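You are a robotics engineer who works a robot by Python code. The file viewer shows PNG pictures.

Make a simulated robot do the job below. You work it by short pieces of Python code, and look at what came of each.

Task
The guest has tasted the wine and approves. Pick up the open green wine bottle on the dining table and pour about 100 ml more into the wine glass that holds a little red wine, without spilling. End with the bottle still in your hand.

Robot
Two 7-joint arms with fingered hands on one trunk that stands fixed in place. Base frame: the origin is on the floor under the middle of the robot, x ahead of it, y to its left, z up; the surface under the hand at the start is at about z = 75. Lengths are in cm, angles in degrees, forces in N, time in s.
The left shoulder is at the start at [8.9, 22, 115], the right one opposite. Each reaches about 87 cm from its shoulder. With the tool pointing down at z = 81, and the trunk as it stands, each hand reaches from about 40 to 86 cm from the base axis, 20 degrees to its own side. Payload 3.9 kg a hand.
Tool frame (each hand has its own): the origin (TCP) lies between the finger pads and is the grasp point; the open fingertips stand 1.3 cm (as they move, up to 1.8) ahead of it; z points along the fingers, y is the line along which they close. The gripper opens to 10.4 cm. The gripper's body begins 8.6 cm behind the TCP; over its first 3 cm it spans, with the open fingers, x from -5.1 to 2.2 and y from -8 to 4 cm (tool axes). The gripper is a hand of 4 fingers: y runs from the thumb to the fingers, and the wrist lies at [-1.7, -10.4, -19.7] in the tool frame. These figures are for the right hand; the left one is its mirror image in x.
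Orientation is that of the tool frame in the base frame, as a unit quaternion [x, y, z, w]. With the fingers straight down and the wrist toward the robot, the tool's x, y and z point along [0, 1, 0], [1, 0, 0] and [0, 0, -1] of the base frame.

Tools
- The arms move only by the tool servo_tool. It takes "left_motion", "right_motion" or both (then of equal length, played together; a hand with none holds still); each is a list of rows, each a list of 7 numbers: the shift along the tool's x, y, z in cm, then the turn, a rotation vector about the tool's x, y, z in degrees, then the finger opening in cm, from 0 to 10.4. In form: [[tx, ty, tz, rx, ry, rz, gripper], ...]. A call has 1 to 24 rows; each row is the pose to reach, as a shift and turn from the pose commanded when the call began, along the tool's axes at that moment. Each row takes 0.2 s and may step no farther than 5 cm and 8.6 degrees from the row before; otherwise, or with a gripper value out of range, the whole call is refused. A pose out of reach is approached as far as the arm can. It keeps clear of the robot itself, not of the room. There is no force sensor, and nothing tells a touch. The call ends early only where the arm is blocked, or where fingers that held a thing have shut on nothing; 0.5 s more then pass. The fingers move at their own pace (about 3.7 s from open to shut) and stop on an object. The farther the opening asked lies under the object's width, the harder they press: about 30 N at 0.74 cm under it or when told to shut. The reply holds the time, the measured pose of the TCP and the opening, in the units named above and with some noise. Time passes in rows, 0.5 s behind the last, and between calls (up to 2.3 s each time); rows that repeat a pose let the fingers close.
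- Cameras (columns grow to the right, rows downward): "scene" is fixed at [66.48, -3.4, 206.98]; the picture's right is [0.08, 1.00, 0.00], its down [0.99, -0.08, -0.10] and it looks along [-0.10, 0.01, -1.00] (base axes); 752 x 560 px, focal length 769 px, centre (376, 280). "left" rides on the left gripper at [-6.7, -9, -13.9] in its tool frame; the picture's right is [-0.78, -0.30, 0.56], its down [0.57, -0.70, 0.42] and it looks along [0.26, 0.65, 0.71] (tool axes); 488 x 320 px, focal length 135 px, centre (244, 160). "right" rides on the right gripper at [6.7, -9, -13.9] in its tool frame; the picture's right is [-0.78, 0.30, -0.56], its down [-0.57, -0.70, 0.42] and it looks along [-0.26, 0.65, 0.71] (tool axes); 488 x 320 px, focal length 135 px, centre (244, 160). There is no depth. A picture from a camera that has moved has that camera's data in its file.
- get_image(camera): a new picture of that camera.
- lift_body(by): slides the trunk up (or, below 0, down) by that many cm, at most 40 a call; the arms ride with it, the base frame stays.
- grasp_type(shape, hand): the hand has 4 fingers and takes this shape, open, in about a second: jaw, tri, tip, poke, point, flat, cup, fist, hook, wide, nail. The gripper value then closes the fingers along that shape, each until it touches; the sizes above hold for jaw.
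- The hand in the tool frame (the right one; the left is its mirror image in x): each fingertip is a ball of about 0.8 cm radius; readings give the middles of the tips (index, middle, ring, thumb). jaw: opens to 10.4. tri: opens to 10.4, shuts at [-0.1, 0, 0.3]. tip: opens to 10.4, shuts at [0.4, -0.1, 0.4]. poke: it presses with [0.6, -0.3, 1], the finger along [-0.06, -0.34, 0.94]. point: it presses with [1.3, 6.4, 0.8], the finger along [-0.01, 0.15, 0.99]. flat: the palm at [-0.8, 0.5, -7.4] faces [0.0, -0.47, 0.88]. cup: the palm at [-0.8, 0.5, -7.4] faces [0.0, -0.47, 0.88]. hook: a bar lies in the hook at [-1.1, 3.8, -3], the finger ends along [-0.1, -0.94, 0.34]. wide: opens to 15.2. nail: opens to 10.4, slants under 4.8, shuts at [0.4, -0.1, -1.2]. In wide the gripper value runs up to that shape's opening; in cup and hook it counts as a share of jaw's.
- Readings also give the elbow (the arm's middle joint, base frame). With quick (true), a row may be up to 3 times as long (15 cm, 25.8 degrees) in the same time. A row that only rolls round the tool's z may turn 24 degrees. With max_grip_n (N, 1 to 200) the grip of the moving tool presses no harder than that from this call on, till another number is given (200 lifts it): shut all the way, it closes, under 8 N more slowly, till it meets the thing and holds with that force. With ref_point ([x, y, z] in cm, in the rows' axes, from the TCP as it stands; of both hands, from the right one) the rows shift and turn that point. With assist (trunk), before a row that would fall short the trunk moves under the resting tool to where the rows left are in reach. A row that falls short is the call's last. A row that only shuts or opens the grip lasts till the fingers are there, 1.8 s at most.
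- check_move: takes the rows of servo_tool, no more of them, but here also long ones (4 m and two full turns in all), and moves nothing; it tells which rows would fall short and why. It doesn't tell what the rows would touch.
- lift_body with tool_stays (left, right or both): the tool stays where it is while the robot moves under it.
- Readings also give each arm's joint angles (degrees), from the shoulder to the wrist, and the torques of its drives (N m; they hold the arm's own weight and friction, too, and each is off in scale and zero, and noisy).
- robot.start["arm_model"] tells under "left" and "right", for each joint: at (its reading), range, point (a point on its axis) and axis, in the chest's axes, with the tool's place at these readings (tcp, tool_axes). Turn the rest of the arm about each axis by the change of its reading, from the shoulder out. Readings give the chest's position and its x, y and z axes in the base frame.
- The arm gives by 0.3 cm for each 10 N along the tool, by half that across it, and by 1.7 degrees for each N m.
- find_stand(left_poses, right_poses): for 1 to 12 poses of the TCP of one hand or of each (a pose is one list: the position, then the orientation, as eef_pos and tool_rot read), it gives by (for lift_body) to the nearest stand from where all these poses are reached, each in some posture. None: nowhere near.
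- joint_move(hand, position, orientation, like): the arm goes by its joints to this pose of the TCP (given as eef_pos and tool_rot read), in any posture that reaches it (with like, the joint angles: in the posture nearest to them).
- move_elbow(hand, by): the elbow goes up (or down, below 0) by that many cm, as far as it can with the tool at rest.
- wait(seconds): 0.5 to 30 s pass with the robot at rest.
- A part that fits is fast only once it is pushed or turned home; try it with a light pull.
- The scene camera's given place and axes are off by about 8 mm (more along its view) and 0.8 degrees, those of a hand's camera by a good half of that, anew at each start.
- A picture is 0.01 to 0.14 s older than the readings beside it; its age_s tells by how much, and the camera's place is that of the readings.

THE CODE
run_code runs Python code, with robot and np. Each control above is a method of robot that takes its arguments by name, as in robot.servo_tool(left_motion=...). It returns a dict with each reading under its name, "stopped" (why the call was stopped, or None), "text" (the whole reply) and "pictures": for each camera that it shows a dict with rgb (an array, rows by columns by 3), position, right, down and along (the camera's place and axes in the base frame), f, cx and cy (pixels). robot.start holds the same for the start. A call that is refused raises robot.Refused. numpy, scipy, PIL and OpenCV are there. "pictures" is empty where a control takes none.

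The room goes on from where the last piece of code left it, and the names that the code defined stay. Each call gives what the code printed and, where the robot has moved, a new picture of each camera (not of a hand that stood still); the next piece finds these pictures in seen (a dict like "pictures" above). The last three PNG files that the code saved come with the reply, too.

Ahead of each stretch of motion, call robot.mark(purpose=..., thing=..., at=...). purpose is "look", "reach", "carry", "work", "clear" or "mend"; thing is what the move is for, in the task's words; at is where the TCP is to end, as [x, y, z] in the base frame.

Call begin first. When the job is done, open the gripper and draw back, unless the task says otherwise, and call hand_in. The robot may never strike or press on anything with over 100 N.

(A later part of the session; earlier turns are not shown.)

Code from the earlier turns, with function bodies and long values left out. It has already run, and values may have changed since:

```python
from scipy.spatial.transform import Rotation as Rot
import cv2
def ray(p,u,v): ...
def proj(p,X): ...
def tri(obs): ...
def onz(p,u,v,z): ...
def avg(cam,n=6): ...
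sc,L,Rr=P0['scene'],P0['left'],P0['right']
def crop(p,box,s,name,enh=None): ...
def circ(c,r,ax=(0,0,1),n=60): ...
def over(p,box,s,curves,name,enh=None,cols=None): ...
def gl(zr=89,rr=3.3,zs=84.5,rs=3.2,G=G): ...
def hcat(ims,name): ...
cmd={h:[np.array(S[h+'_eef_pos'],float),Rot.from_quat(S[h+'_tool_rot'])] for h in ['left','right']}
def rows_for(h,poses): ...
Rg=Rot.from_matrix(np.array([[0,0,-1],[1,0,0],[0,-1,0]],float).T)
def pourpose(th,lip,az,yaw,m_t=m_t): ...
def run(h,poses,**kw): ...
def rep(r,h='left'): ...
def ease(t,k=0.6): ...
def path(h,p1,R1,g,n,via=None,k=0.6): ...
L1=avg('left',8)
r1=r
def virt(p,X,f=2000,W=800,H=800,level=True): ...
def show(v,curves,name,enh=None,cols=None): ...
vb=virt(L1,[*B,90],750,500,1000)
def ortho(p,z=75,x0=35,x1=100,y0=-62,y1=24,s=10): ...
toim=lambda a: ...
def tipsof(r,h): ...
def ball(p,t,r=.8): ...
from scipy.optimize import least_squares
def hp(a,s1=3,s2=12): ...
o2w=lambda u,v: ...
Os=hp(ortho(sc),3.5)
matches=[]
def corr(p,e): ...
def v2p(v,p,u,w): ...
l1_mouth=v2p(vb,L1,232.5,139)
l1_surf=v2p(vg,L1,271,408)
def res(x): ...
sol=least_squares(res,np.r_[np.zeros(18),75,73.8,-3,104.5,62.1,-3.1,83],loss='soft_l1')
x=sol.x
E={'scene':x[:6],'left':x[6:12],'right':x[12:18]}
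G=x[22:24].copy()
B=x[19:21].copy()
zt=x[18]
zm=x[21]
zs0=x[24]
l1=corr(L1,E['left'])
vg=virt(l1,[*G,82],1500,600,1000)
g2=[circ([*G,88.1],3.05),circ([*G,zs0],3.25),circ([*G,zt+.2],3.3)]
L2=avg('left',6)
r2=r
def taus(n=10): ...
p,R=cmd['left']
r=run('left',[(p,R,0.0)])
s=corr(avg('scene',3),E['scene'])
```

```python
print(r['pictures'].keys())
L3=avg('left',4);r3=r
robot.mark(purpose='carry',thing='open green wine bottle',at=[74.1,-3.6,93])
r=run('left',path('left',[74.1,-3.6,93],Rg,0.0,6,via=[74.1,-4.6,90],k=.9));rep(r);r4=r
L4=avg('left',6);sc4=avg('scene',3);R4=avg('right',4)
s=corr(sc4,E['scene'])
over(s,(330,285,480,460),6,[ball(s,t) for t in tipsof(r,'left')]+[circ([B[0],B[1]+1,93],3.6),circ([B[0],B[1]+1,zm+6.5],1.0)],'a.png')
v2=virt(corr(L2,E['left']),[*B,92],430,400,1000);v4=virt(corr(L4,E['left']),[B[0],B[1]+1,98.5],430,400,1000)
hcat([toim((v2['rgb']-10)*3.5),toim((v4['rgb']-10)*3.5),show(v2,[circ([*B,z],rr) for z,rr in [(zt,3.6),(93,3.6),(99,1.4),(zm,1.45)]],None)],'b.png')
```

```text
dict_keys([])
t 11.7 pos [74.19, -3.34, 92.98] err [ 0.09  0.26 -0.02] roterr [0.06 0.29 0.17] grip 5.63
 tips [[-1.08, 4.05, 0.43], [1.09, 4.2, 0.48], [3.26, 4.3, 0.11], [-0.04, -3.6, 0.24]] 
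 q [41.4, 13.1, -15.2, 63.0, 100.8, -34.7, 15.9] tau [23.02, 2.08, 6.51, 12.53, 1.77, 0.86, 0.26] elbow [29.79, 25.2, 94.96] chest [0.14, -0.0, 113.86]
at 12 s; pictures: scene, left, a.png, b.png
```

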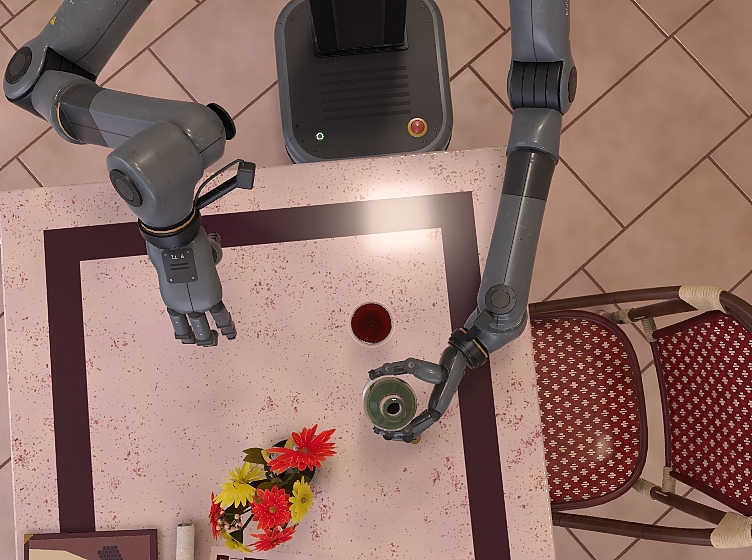

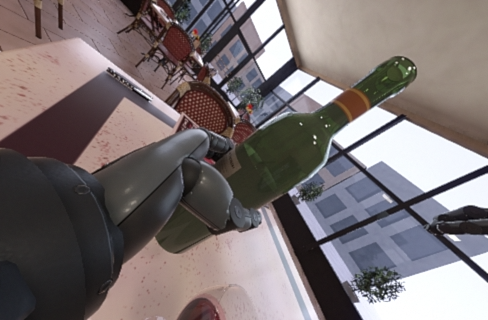

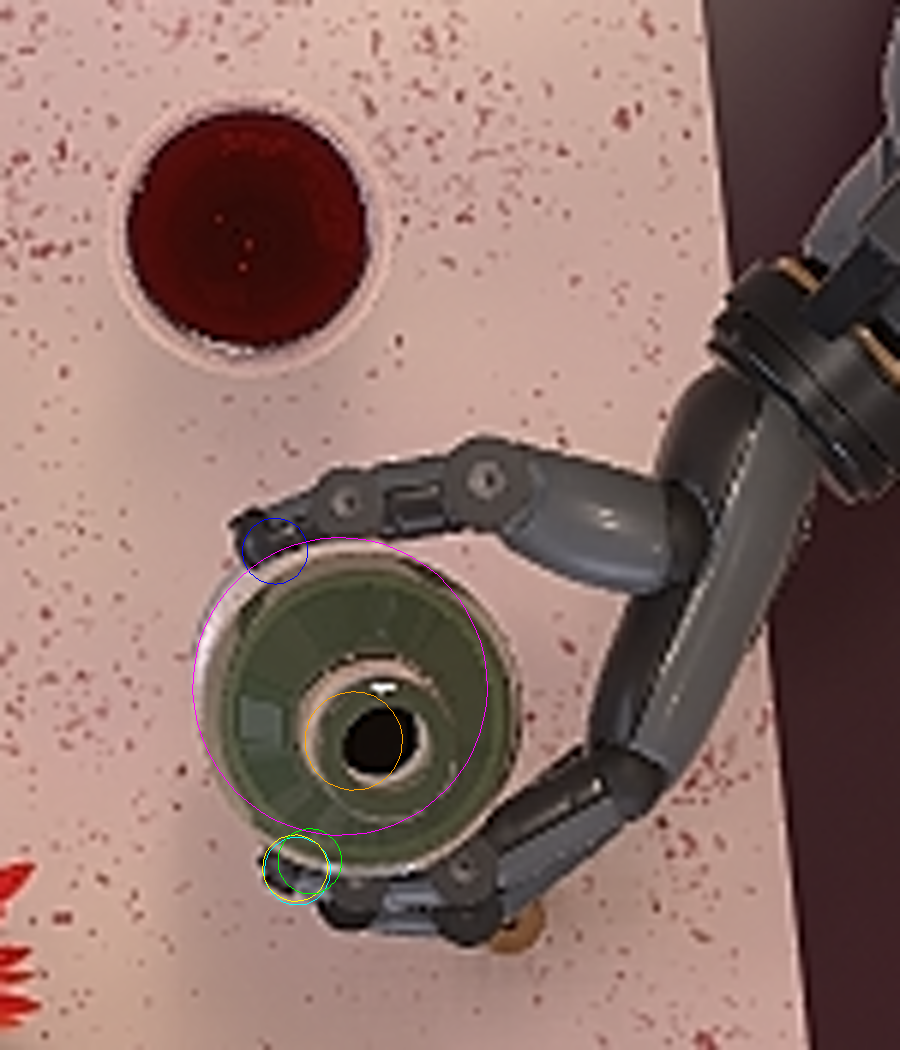

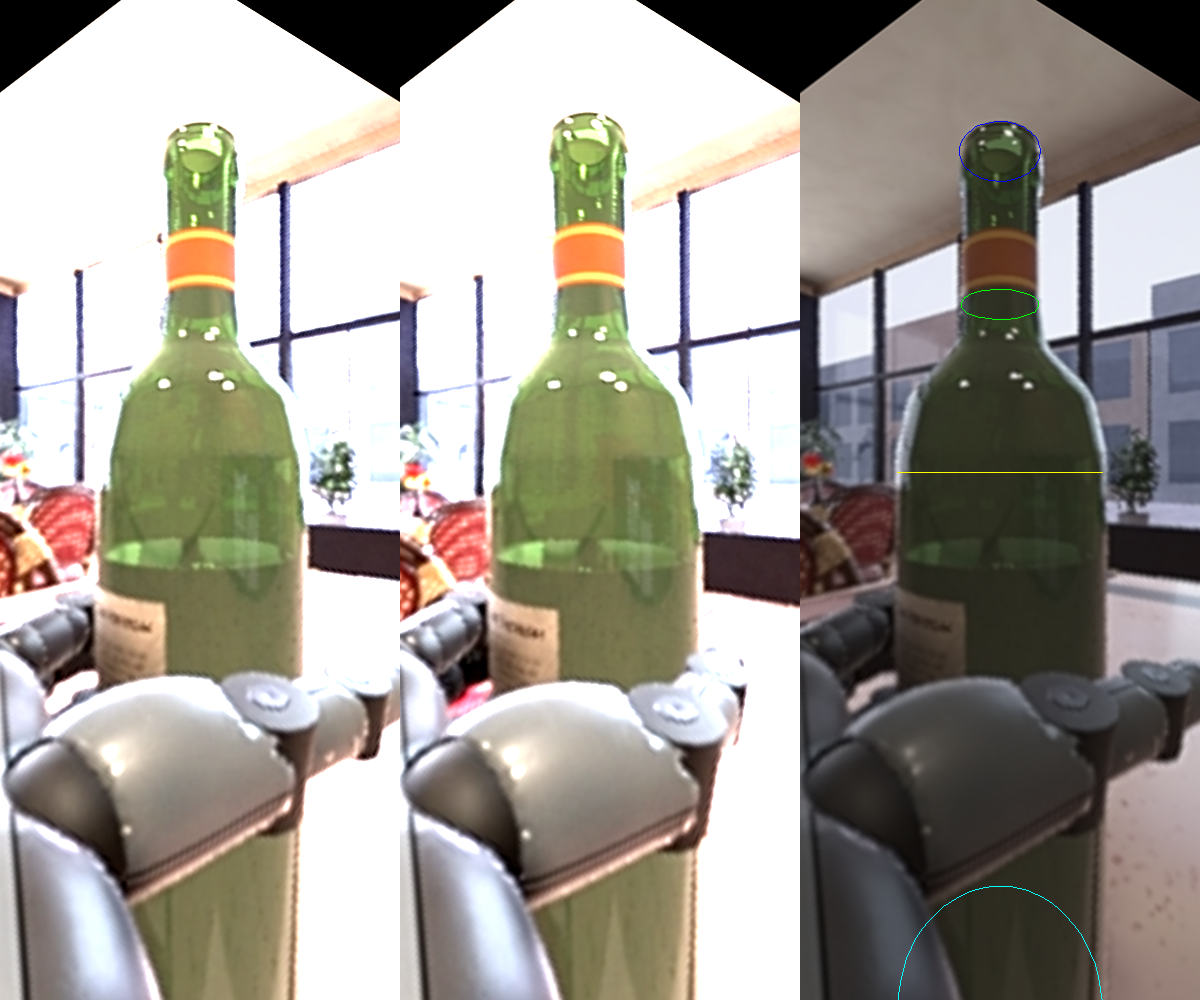

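```python
def meas(r): return np.array(r['left_eef_pos']),Rot.from_quat(r['left_tool_rot'])
rr4=corr(R4,E['right']);l4=corr(L4,E['left']);s4=corr(sc4,E['scene'])
M,er=tri([(s4,330+380.5/6,285+741/6),(v4,589-400,143)]);print(M,er)
p,R=meas(r4);m_t=R.inv().apply(M-p);print('m_t',m_t)
p2,R2=meas(r2);print('before',R2.inv().apply(np.array([*B,zm])-p2))
c_t=np.array([0,-0.1,-1.35]);a_t=(m_t-c_t)/np.linalg.norm(m_t-c_t);print(a_t)
prof=[(0,3.6),(9,3.6),(18.3,3.6),(20.5,3.3),(22,2.5),(23.3,1.5),(25,1.37),(28.5,1.5),(29.85,1.4)]
def bcurves(p,R): 
    a=R.apply(a_t);m=p+R.apply(m_t);return [circ(m-a*(29.85-h),q,a) for h,q in prof]
hcat([over(rr4,(130,40,210,160),7,bcurves(p,R),None),over(l4,(140,40,430,270),4,bcurves(p,R),None)],'a.png')
hs=np.arange(0.8,29.85,0.05);ri=np.interp(hs,[0,18.3,20.5,22,23.3,25,29.85],[3.33,3.33,3.0,2.15,1.15,.95,.92])
def Vret(th,head=0):
    t=np.radians(th);zl=29.85*np.cos(t)-.92*np.sin(t)+head
    u=np.clip((zl-hs*np.cos(t))/np.sin(t)/ri,-1,1)
    return np.sum(ri**2*(np.arccos(-u)+u*np.sqrt(1-u*u)))*.05
print('V0',np.sum(np.pi*ri[hs<15.5]**2)*.05,'cap',np.sum(np.pi*ri**2)*.05)
print([(t,round(Vret(t))) for t in [60,70,75,78,80,81,82,83,84,85,86,87,88,90]])
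```

```text
[ 74.06028182  -1.74686931 111.10542514] [[0.1, 0.1], [0.5, 0.1]]
m_t [-18.12295822  -0.21557469  -1.61178215]
before [-17.84938623  -0.23681667  -1.27866465]
[-0.99987536 -0.00637646 -0.01444298]
V0 512.1010596129603 cap 741.9635376236475
[(60, 738), (70, 733), (75, 708), (78, 675), (80, 639), (81, 614), (82, 582), (83, 544), (84, 503), (85, 459), (86, 414), (87, 369), (88, 323), (90, 232)]
at 12 s; pictures: a.png
```

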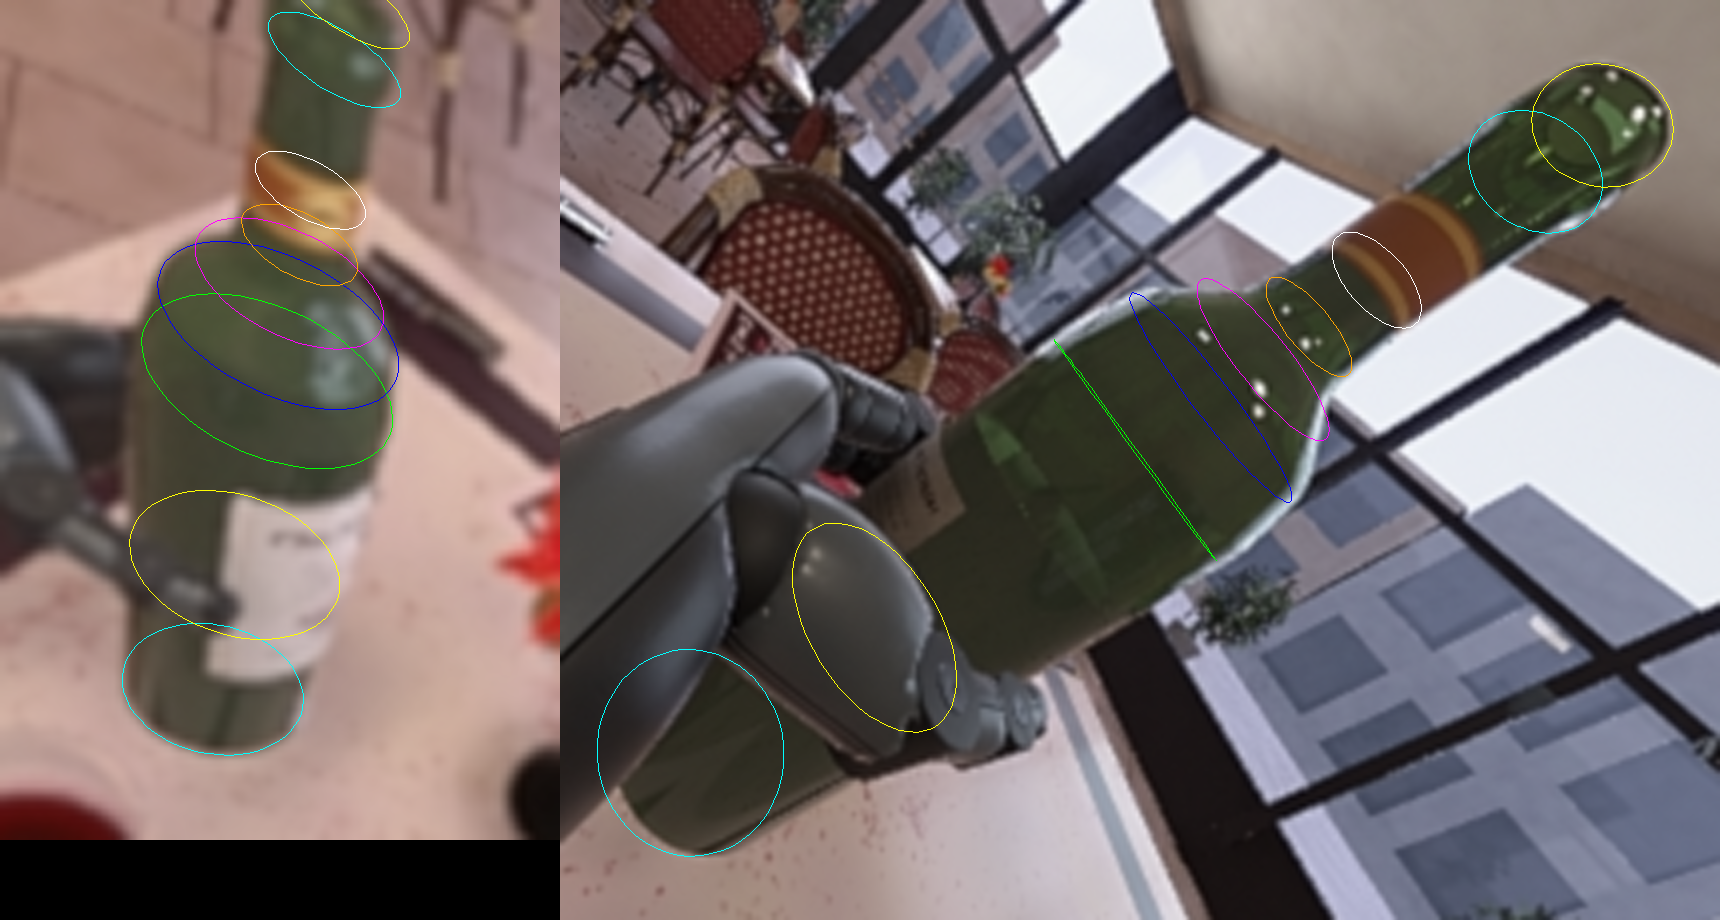

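```python
m_t=np.array([-18.05,-0.2,-1.6]);a_t=(m_t-c_t)/np.linalg.norm(m_t-c_t)
AZ,YAW=235,20
dv=np.array([np.cos(np.radians(AZ)),np.sin(np.radians(AZ)),0])
def pose(th,lip):
    T=Rot.from_rotvec(np.cross([0,0,1],dv)*np.radians(th))
    R=T*Rot.from_euler('z',YAW,degrees=True)*Rg
    m=np.array(lip)-1.0*T.apply(dv)
    return m-R.apply(m_t),R
def state(p,R):
    a=R.apply(a_t);m=p+R.apply(m_t);dn=np.array([0,0,-1])+a*a[2];dn/=np.linalg.norm(dn)+1e-9
    return np.degrees(np.arccos(a[2])),m+dn*1.0
gpts=np.vstack([circ([*G,z],q) for z,q in [(88.1,3.15),(87,3.45),(86,3.65),(85,3.72),(84,3.65),(83,3.4),(82,2.8)]])
def clear(p,R):
    a=R.apply(a_t);m=p+R.apply(m_t);H=np.arange(0,29.86,.5)
    bp=np.vstack([circ(m-a*(29.85-h),np.interp(h,*zip(*prof)),a,24) for h in list(H)+[29.85]])
    hand=p+R.apply([[0,-4.5,.3],[0,-6.3,-5],[0,-8,-9],[5,-8,-9],[-2,-8,-9],[5,4,-9],[4.5,6,-3],[-6.7,-9,-13.9],[1.7,-10.4,-19.7]])
    d=lambda A,B_:np.sqrt(((A[:,None]-B_[None])**2).sum(-1)).min()
    return dict(glass=round(d(bp,gpts),1),table=round(bp[:,2].min()-zt,1),cork=round(d(np.vstack([bp,hand]),np.array([[81,2.2,79.]]))-1.1,1),hand_glass=round(d(hand,gpts),1),hand_z=round(hand[:,2].min(),1))
lip1=np.array([*G,92.5])-dv*0.9
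p1,R1=pose(68,lip1)
PP=path('left',p1,R1,0.0,20,via=[74.5,5,94],k=.8)
for p,R,g in PP[1::2]:
    th,lp=state(p,R);print(round(th),np.round(p,1),np.round(lp,1),clear(p,R))
print(robot.check_move(left_motion=rows_for('left',PP+[(*pose(t,np.array([*G,90.3])-dv*.9),0) for t in (80,88,95)]))['text'])
```

```text
3 [74.1 -2.9 93.1] [ 72.4  -2.4 111.1] {'glass': np.float64(4.9), 'table': np.float64(6.6), 'cork': np.float64(3.4), 'hand_glass': np.float64(6.4), 'hand_z': np.float64(88.1)}
8 [74.2 -1.5 93.1] [ 71.3  -2.5 111. ] {'glass': np.float64(5.8), 'table': np.float64(6.4), 'cork': np.float64(2.7), 'hand_glass': np.float64(6.3), 'hand_z': np.float64(88.2)}
16 [74.2  0.2 93. ] [ 69.8  -2.5 110.3] {'glass': np.float64(7.0), 'table': np.float64(6.3), 'cork': np.float64(2.5), 'hand_glass': np.float64(6.4), 'hand_z': np.float64(88.2)}
24 [74.2  2.2 92.5] [ 68.1  -2.6 108.9] {'glass': np.float64(7.8), 'table': np.float64(6.1), 'cork': np.float64(2.6), 'hand_glass': np.float64(6.8), 'hand_z': np.float64(88.0)}
34 [74.2  4.1 91.7] [ 66.5  -2.7 106.6] {'glass': np.float64(8.2), 'table': np.float64(5.8), 'cork': np.float64(4.5), 'hand_glass': np.float64(7.7), 'hand_z': np.float64(87.5)}
43 [74.1  6.  90.6] [ 65.1  -2.9 103.6] {'glass': np.float64(7.5), 'table': np.float64(5.5), 'cork': np.float64(7.0), 'hand_glass': np.float64(8.8), 'hand_z': np.float64(86.6)}
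52 [74.   7.6 89.2] [ 64.1  -2.9 100.1] {'glass': np.float64(6.3), 'table': np.float64(5.1), 'cork': np.float64(8.5), 'hand_glass': np.float64(10.0), 'hand_z': np.float64(85.5)}
59 [73.8  8.9 87.8] [63.4 -2.9 96.7] {'glass': np.float64(5.2), 'table': np.float64(4.7), 'cork': np.float64(9.3), 'hand_glass': np.float64(11.2), 'hand_z': np.float64(84.4)}
65 [73.7  9.7 86.6] [63.  -2.8 94. ] {'glass': np.float64(4.0), 'table': np.float64(4.4), 'cork': np.float64(9.5), 'hand_glass': np.float64(12.2), 'hand_z': np.float64(83.2)}
68 [73.6 10.2 86. ] [62.8 -2.8 92.5] {'glass': np.float64(2.8), 'table': np.float64(4.2), 'cork': np.float64(9.5), 'hand_glass': np.float64(12.8), 'hand_z': np.float64(82.4)}
every row is in reach
left fingertips at the last pose, as now bent (base frame): [[75.7, 8.6, 95.1], [77.0, 10.3, 95.4], [78.0, 12.3, 95.9], [72.9, 12.5, 89.1]]
at 12 s; pictures: scene
```

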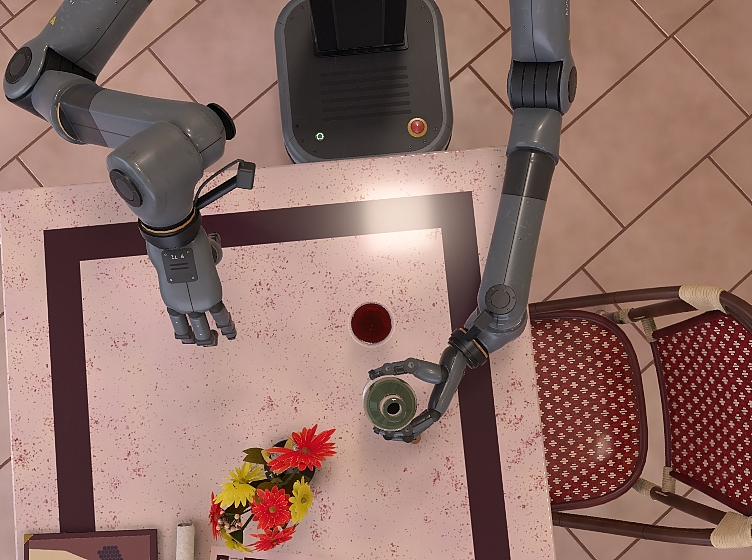

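```python
p1,R1=pose(66,np.array([*G,93.6])-dv*0.9)
robot.mark(purpose='carry',thing='open green wine bottle to the wine glass',at=[float(v) for v in p1])
r=run('left',path('left',p1,R1,0.0,20,via=[74.3,5,95.5],k=.8));rep(r);r5=r
def look(r,n=3):
    P={c:corr(avg(c,n),E[c]) for c in ['left','right','scene']}
    p,R=meas(r);print('tilt, lip',state(p,R))
    cv=g2[:2]+bcurves(p,R)[-1:]+bcurves(p,R)[:1]+bcurves(p,R)[2:3]
    v=virt(P['left'],[*G,87.5],900,600,900)
    hcat([show(v,[],None),show(v,cv[:3],None)],'a.png')
    hcat([over(P['scene'],(335,285,575,460),4,cv,None),over(P['right'],(85,95,165,190),8,cv,None)],'b.png')
    return P
P5=look(r)
```

```text
t 16.2 pos [73.59, 10.19, 86.52] err [0.09 0.19 0.04] roterr [-0.22  0.2   0.53] grip 5.63
 tips [[-0.98, 3.98, 0.45], [1.11, 4.12, 0.41], [3.27, 4.19, 0.01], [0.09, -3.66, 0.23]] 
 q [23.8, 22.6, -14.3, 82.7, 92.7, -18.1, -38.9] tau [20.21, 4.6, 7.08, 12.84, 0.35, 1.46, 0.29] elbow [22.05, 31.49, 90.78] chest [0.15, 0.04, 113.86]
tilt, lip (np.float64(65.51019367609815), array([63.04508356, -2.65226083, 93.72501941]))
at 16 s; pictures: scene, left, a.png, b.png
```

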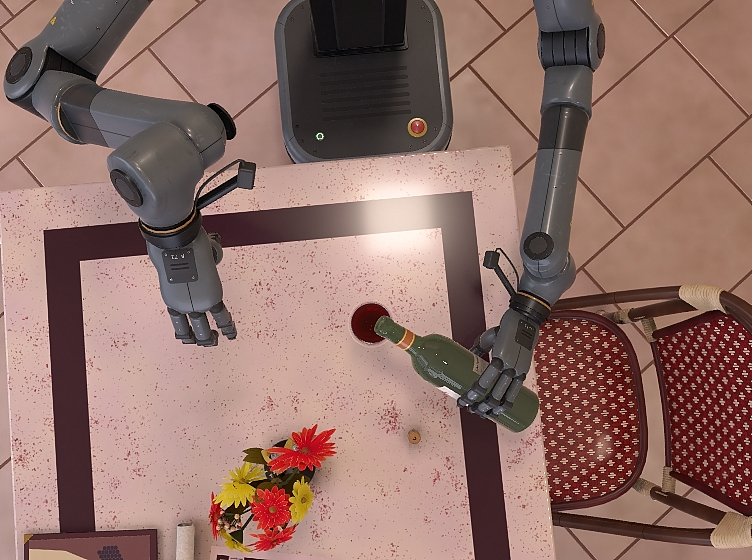

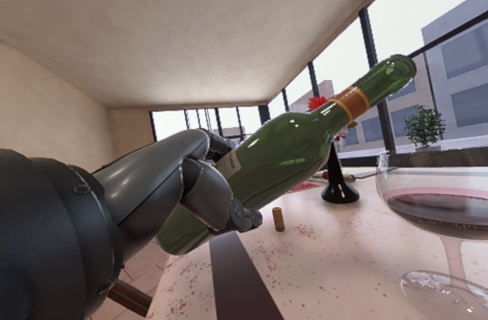

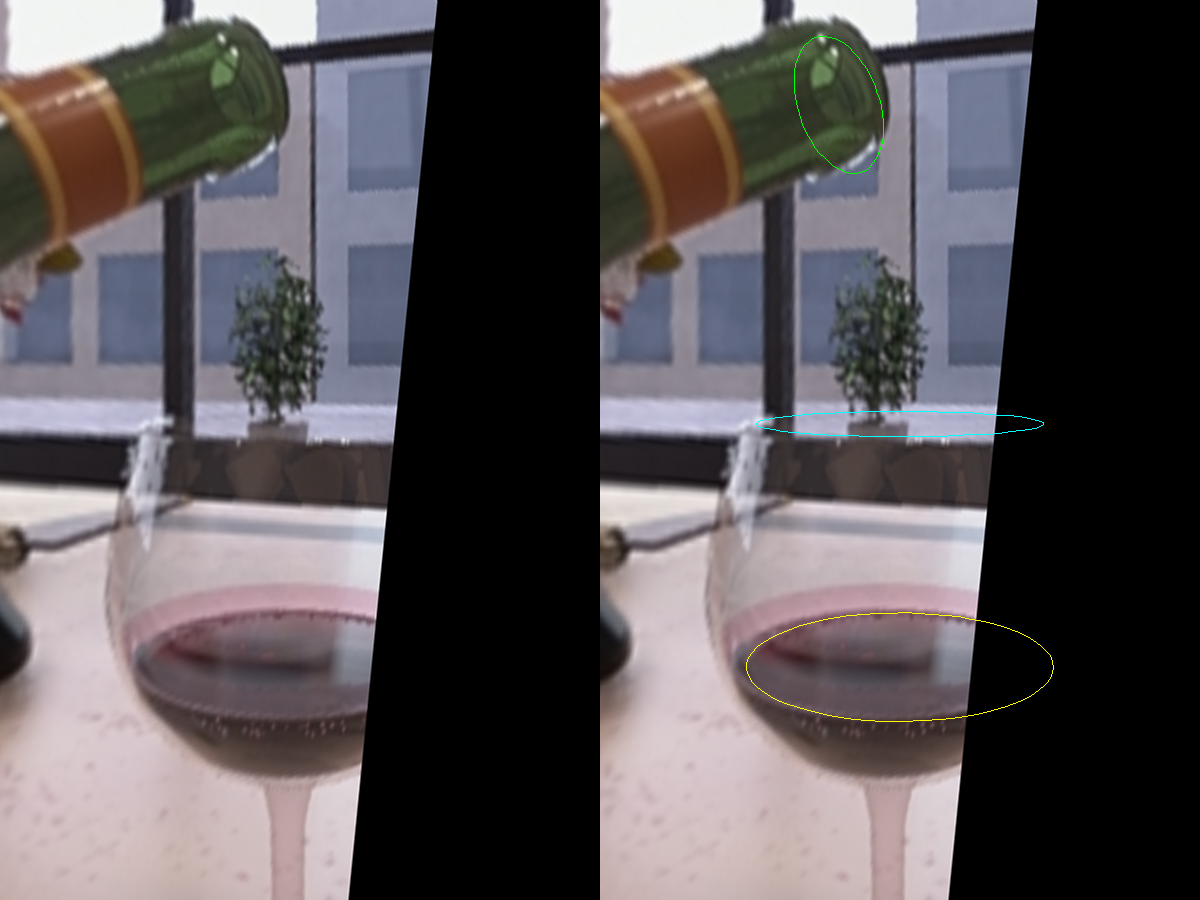

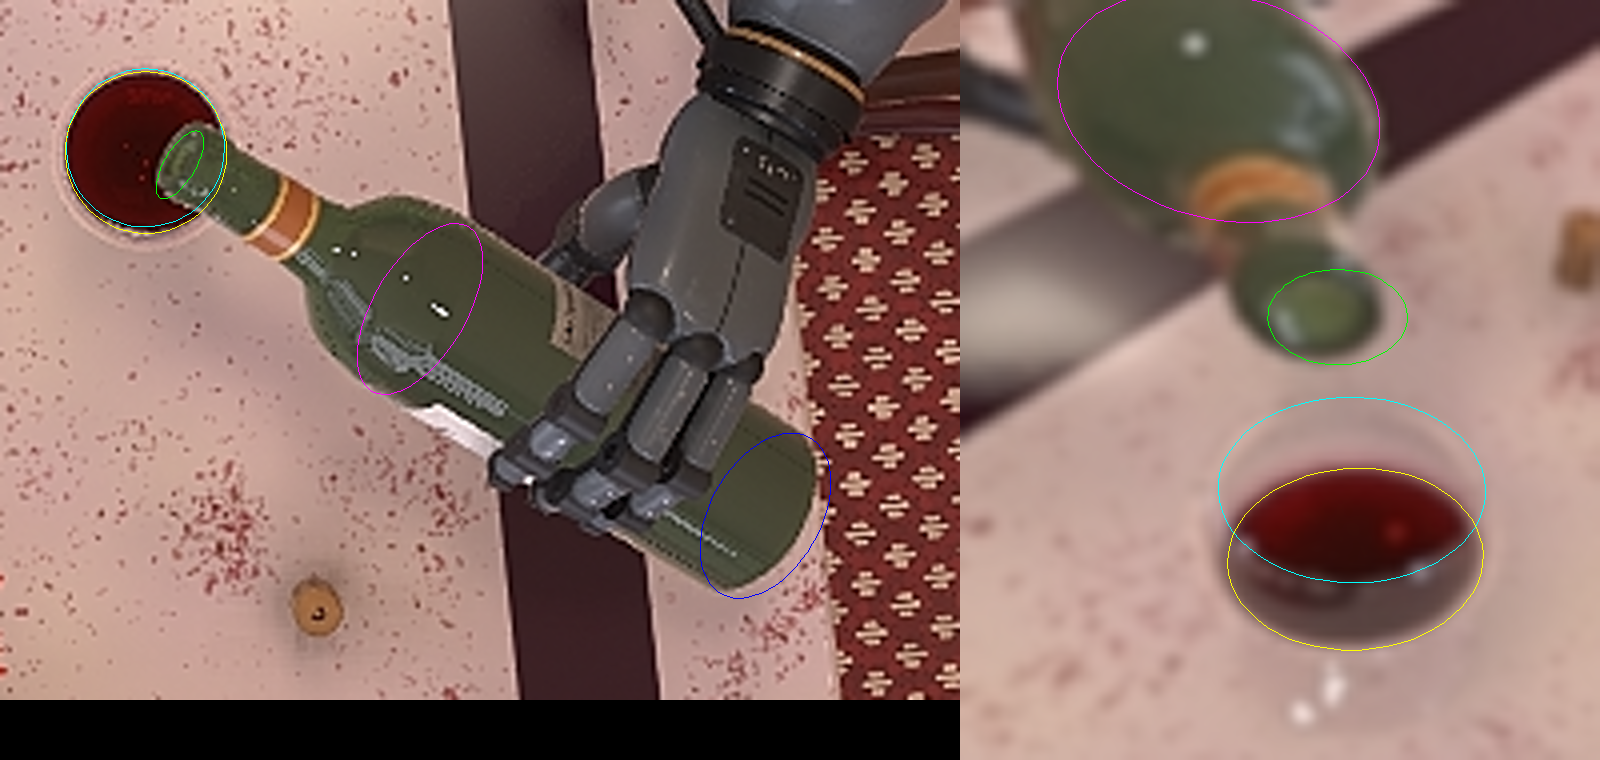

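```python
m_t=np.array([-18.15,-0.05,-1.7]);c_t=np.array([0,-0.1,-1.4]);a_t=(m_t-c_t)/np.linalg.norm(m_t-c_t)
G2=G+np.array([.1,0])
def lipat(th): return np.array([*G2,np.interp(th,[66,72,78,84],[93.75,91.8,90.6,90.2])])-dv*0.95-np.array([.2,.15,.1])
def tiltrows(a,b,n,k=.6): return [(*pose(t,lipat(t)),0.0) for t in [a+(b-a)*ease(i/n,k) for i in range(1,n+1)]]
for t in (72,78,84,88):print(t,clear(*pose(t,lipat(t))))
robot.mark(purpose='work',thing='pour wine into the wine glass',at=[float(v) for v in pose(78,lipat(78))[0]])
r=run('left',tiltrows(66,78,8));rep(r);r6=r;TH=78
P6=look(r)
from scipy.ndimage import map_coordinates,gaussian_filter1d
gz=[82,83.05,84,84.9,85.7,86.5,87.3,88.1];gr=[2.6,3.25,3.48,3.55,3.52,3.38,3.18,2.97]
rin=lambda z:np.interp(z,gz,gr)
def vol(z,z0=83.05):
    zz=np.linspace(z0,z,50);return float(np.mean(np.pi*rin(zz)**2)*(z-z0))
ZZ=np.arange(82,88,.04)
def strip(p,angs,G=G):
    d=G-np.array(p['position'][:2]);a0=np.arctan2(d[1],d[0]);A=a0+np.radians(angs)
    X=np.stack([G[0]+rin(ZZ)[:,None]*np.cos(A),G[1]+rin(ZZ)[:,None]*np.sin(A),ZZ[:,None]+0*A],-1)
    uv=proj(p,X)-.5
    return cv2.remap(np.asarray(p['rgb'],np.float32),uv[...,0].astype(np.float32),uv[...,1].astype(np.float32),cv2.INTER_LINEAR)
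def levR(p):
    s=strip(p,np.r_[np.arange(-50,-24,3),np.arange(26,51,3)])[...,1];out=[]
    for c in s.T:
        i=np.argmax(c>85) if (c>85).any() else len(c)-1
        out.append(ZZ[i])
    return np.median(out[:9]),np.median(out[9:])
def levL(p):
    s=strip(p,np.arange(135,180,3),G2).mean(-1);c=np.median(s,1);g=gaussian_filter1d(np.log(c+5),2,order=1)
    base=np.minimum.accumulate(gaussian_filter1d(c,2));i=np.argmax(c>base*1.3+4)
    return ZZ[i]
for i in range(3):
    print(levR(corr(avg('right',1),E['right'])),levL(corr(avg('left',1),E['left'])))
print(levR(P5['right']),levL(P5['left']),[(z,round(vol(z))) for z in (84,85,85.5,85.75,86,88.1)])
hcat([toim(cv2.resize(strip(P6['right'],np.arange(-90,90))[::-1],None,fx=4,fy=4)),toim(cv2.resize(strip(P6['left'],np.arange(90,220),G2)[::-1],None,fx=4,fy=4))],'c.png')
```

```text
72 {'glass': np.float64(2.2), 'table': np.float64(5.1), 'cork': np.float64(9.8), 'hand_glass': np.float64(13.3), 'hand_z': np.float64(82.5)}
78 {'glass': np.float64(1.4), 'table': np.float64(6.8), 'cork': np.float64(10.2), 'hand_glass': np.float64(14.1), 'hand_z': np.float64(83.0)}
84 {'glass': np.float64(1.3), 'table': np.float64(9.5), 'cork': np.float64(11.0), 'hand_glass': np.float64(14.7), 'hand_z': np.float64(84.4)}
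88 {'glass': np.float64(1.4), 'table': np.float64(11.5), 'cork': np.float64(11.8), 'hand_glass': np.float64(15.1), 'hand_z': np.float64(85.7)}
t 18.4 pos [74.13, 10.97, 86.86] err [0.03 0.11 0.07] roterr [0.13 0.29 0.39] grip 5.63
 tips [[-0.98, 3.98, 0.45], [1.15, 4.01, 0.36], [3.27, 4.19, 0.01], [0.0, -3.7, 0.31]] 
 q [24.4, 23.4, -14.4, 83.2, 91.2, -18.5, -48.6] tau [19.74, 4.08, 7.65, 12.92, 0.39, 1.58, 0.22] elbow [22.21, 32.06, 90.9] chest [0.16, 0.03, 113.85]
tilt, lip (np.float64(77.26627457579008), array([62.88287064, -2.86470819, 90.59750399]))
(np.float64(83.04000000000016), np.float64(83.20000000000019)) 82.84000000000013
(np.float64(83.04000000000016), np.float64(83.20000000000019)) 82.84000000000013
(np.float64(83.08000000000017), np.float64(83.2400000000002)) 82.84000000000013
(np.float64(83.04000000000016), np.float64(83.2400000000002)) 83.04000000000016 [(84, 34), (85, 73), (85.5, 92), (85.75, 102), (86, 112), (88.1, 180)]
at 18 s; pictures: scene, left, a.png, b.png, c.png
```

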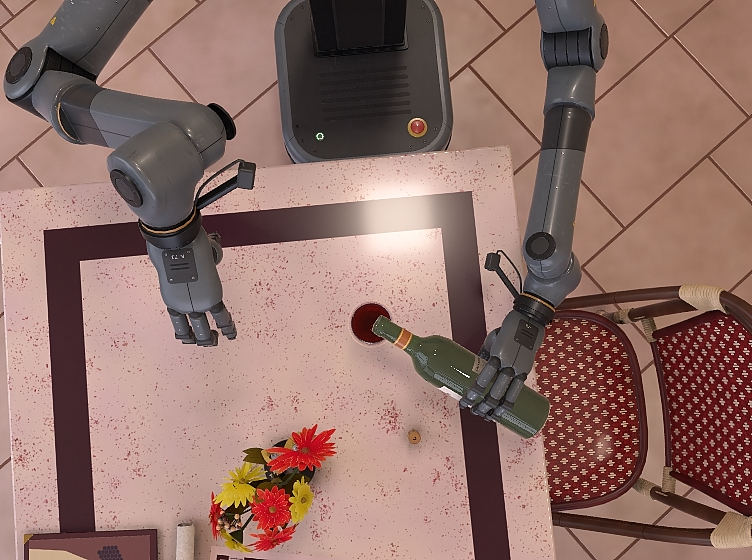

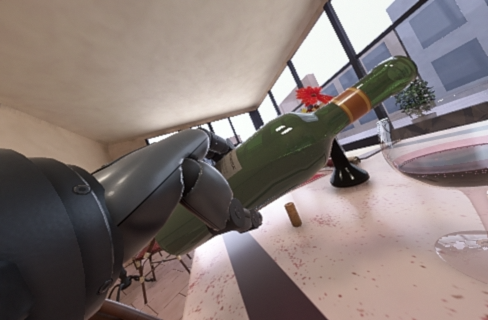

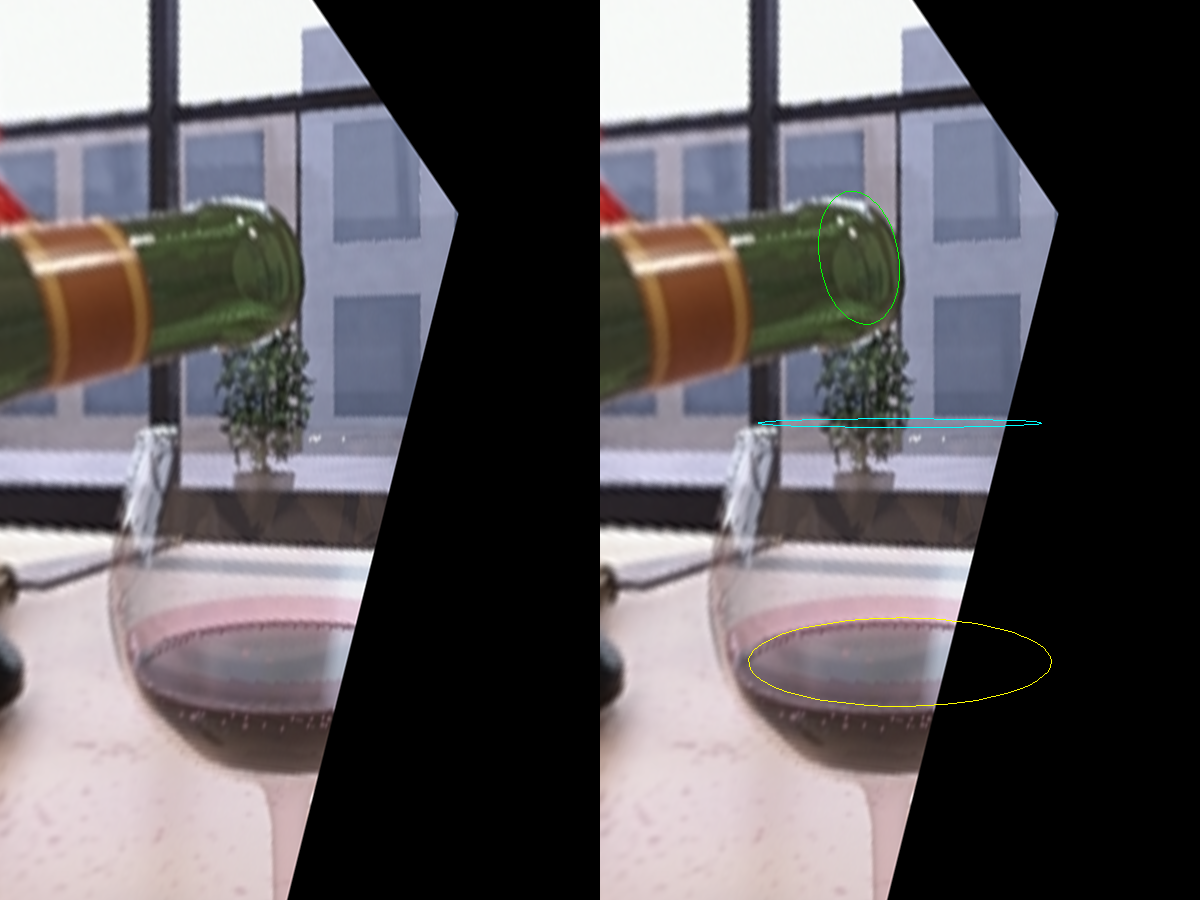

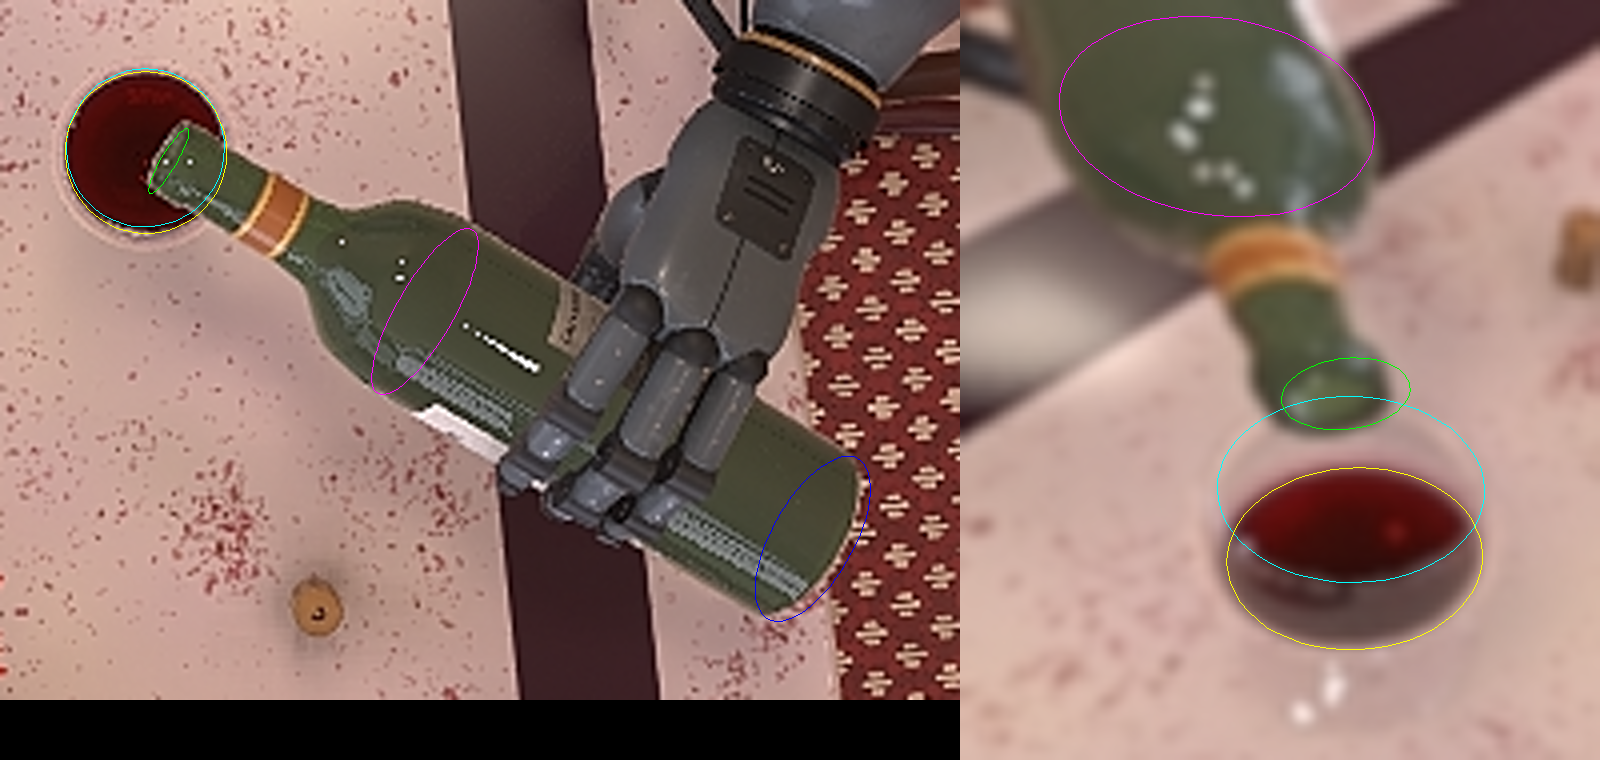

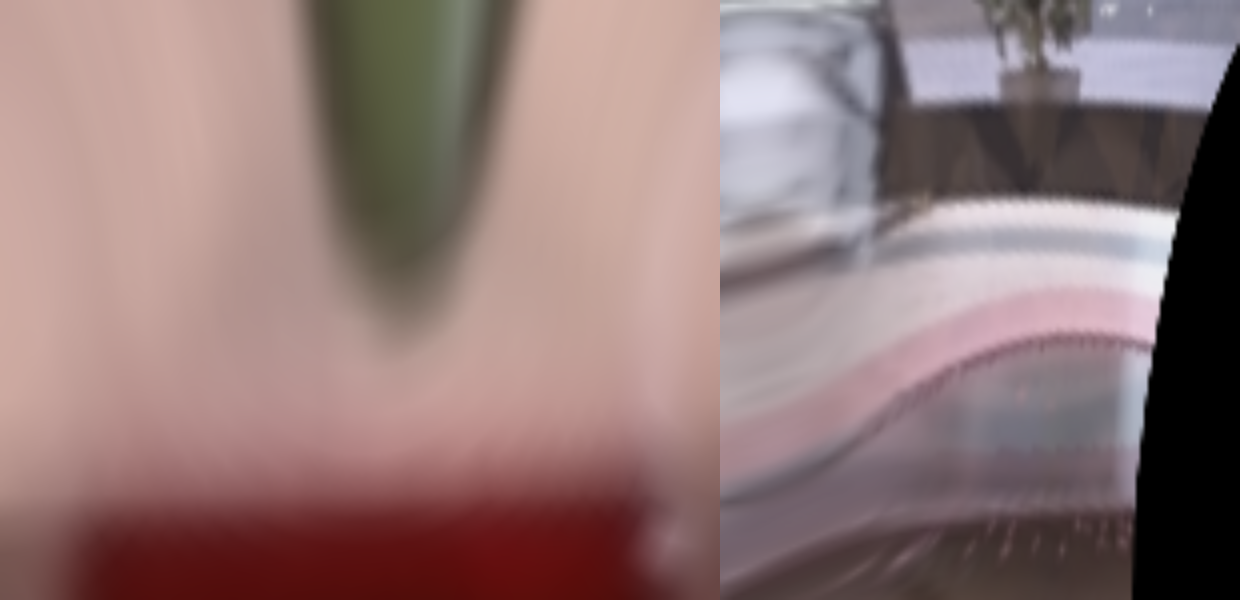

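```python
import time
def levR(p):
    s=strip(p,np.r_[np.arange(-56,-30,3),np.arange(40,58,2)])[...,1];out=[]
    for c in s.T:
        i=np.argmax(c>85) if (c>85).any() else len(c)-1
        out.append(ZZ[i])
    return float(np.median(out[:9])),float(np.median(out[9:]))
zz=[]
for i in range(6):
    t=time.time();q=robot.get_image(camera='right');z=levR(corr(q['pictures']['right'],E['right']));zz.append(z)
    print(round(time.time()-t,2),np.round(z,2),q['pictures']['right']['age_s'])
print(q.keys(),q['text'],q.get('clock'))
z0R=np.mean(zz,0)
toim((crop(P6['left'],(220,40,430,220),6,None).__array__().astype(float)-20)*2.6).save('a.png')
```

```text
0.74 [83.  83.2] 0.028
0.38 [83.  83.2] 0.028
0.3 [83.  83.2] 0.028
0.3 [83.04 83.24] 0.028
0.28 [83.04 83.28] 0.028
0.28 [83.08 83.28] 0.028
dict_keys(['stopped', 'text', 'taken', 'pictures']) taken None
Traceback (most recent call last):
  File "code17", line 15, in <module>
    toim((crop(P6['left'],(220,40,430,220),6,None).__array__().astype(float)-20)*2.6).save('a.png')
          ^^^^^^^^^^^^^^^^^^^^^^^^^^^^^^^^^^^^^^^^^^^^^^^^^^
AttributeError: 'Image' object has no attribute '__array__'
at 18 s; pictures: none, as the robot has not moved
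```

```python
def lipat(th): return np.array([*G2,np.interp(th,[66,72,78,84],[93.75,91.8,90.6,90.3])])-dv*np.interp(th,[78,82],[0.95,1.25])-np.array([.2,.15,.1])
def gauge():
    p=corr(robot.get_image(camera='right')['pictures']['right'],E['right'])
    dz=np.array(levR(p))-z0R
    return vol(83.05+float(dz.mean())),dz,p
print(gauge()[:2])
log=[];frames=[]
robot.mark(purpose='work',thing='pour about 100 ml of wine into the wine glass',at=[float(v) for v in pose(87,lipat(87))[0]])
try:
    r=run('left',tiltrows(TH,83,4));TH=83.
    for it in range(45):
        lp=corr(robot.get_image(camera='left')['pictures']['left'],E['left']) if (not log or log[-1][2]<55) else None
        V,dz,p=gauge();t=r['clock']
        log.append((t,TH,V,dz));frames.append((lp,p))
        q=0;dt=.9
        if len(log)>1:
            dt=t-log[-2][0];q=(V-log[-2][2])/dt
            if len(log)>2: q=max(q*.5+.5*(V-log[-3][2])/(t-log[-3][0]),0)
        if r['stopped'] or V+q*(0.6+dt/2)>=100 or TH>=93: break
        step=1.0 if q<5 else (0.6 if q<11 else (0.3 if q<17 else (0 if q<26 else -0.7)))
        if step==0: r=robot.wait(seconds=0.5)
        else:
            TH+=step;r=run('left',[(*pose(TH,lipat(TH)),0.0)])
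finally:
    back=[TH-4,TH-8,(TH-8+74)/2,74]
    r=run('left',[(*pose(t,lipat(t)),0.0) for t in back]);TH=74
for l in log:print(l[0],round(l[1],1),round(l[2],1),np.round(l[3],2))
rep(r);print(gauge()[:2])
P7=look(r)
ims=[np.asarray(show(virt(f[0],[*G,87.5],450,260,380),[],None)) for f in frames if f[0] is not None][-12:]
while len(ims)%6: ims.append(ims[0]*0)
toim(np.vstack([np.hstack(ims[i:i+6]) for i in range(0,len(ims),6)])).save('c.png')
```

```text
(-0.98981459126214, array([-0.02666667, -0.03333333]))
19.9 83.0 -0.3 [-0.03  0.01]
21.1 84.0 0.3 [0.01 0.01]
22.4 85.0 1.0 [0.01 0.05]
23.6 86.0 8.5 [0.21 0.29]
24.6 87.0 12.6 [0.33 0.41]
26.2 88.0 44.5 [1.09 1.37]
28.0 88.3 69.5 [1.69 2.05]
29.2 88.6 75.8 [1.81 2.25]
30.1 89.2 88.4 [2.17 2.53]
t 31.7 pos [73.93, 10.75, 86.46] err [0.   0.14 0.1 ] roterr [-0.04  0.11  0.31] grip 5.58
 tips [[-1.01, 3.9, 0.38], [1.15, 4.01, 0.36], [3.3, 4.19, 0.04], [0.0, -3.7, 0.31]] 
 q [24.3, 22.5, -13.6, 82.1, 93.4, -19.2, -47.8] tau [19.48, 5.12, 6.79, 12.42, 0.31, 1.41, 0.31] elbow [22.61, 31.61, 90.96] chest [0.13, 0.03, 113.86]
(95.38770028613563, array([2.25333333, 2.80666667]))
tilt, lip (np.float64(73.23560404612508), array([62.8227641 , -2.80655337, 91.43269085]))
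at 33 s; pictures: scene, left, a.png, b.png, c.png
```

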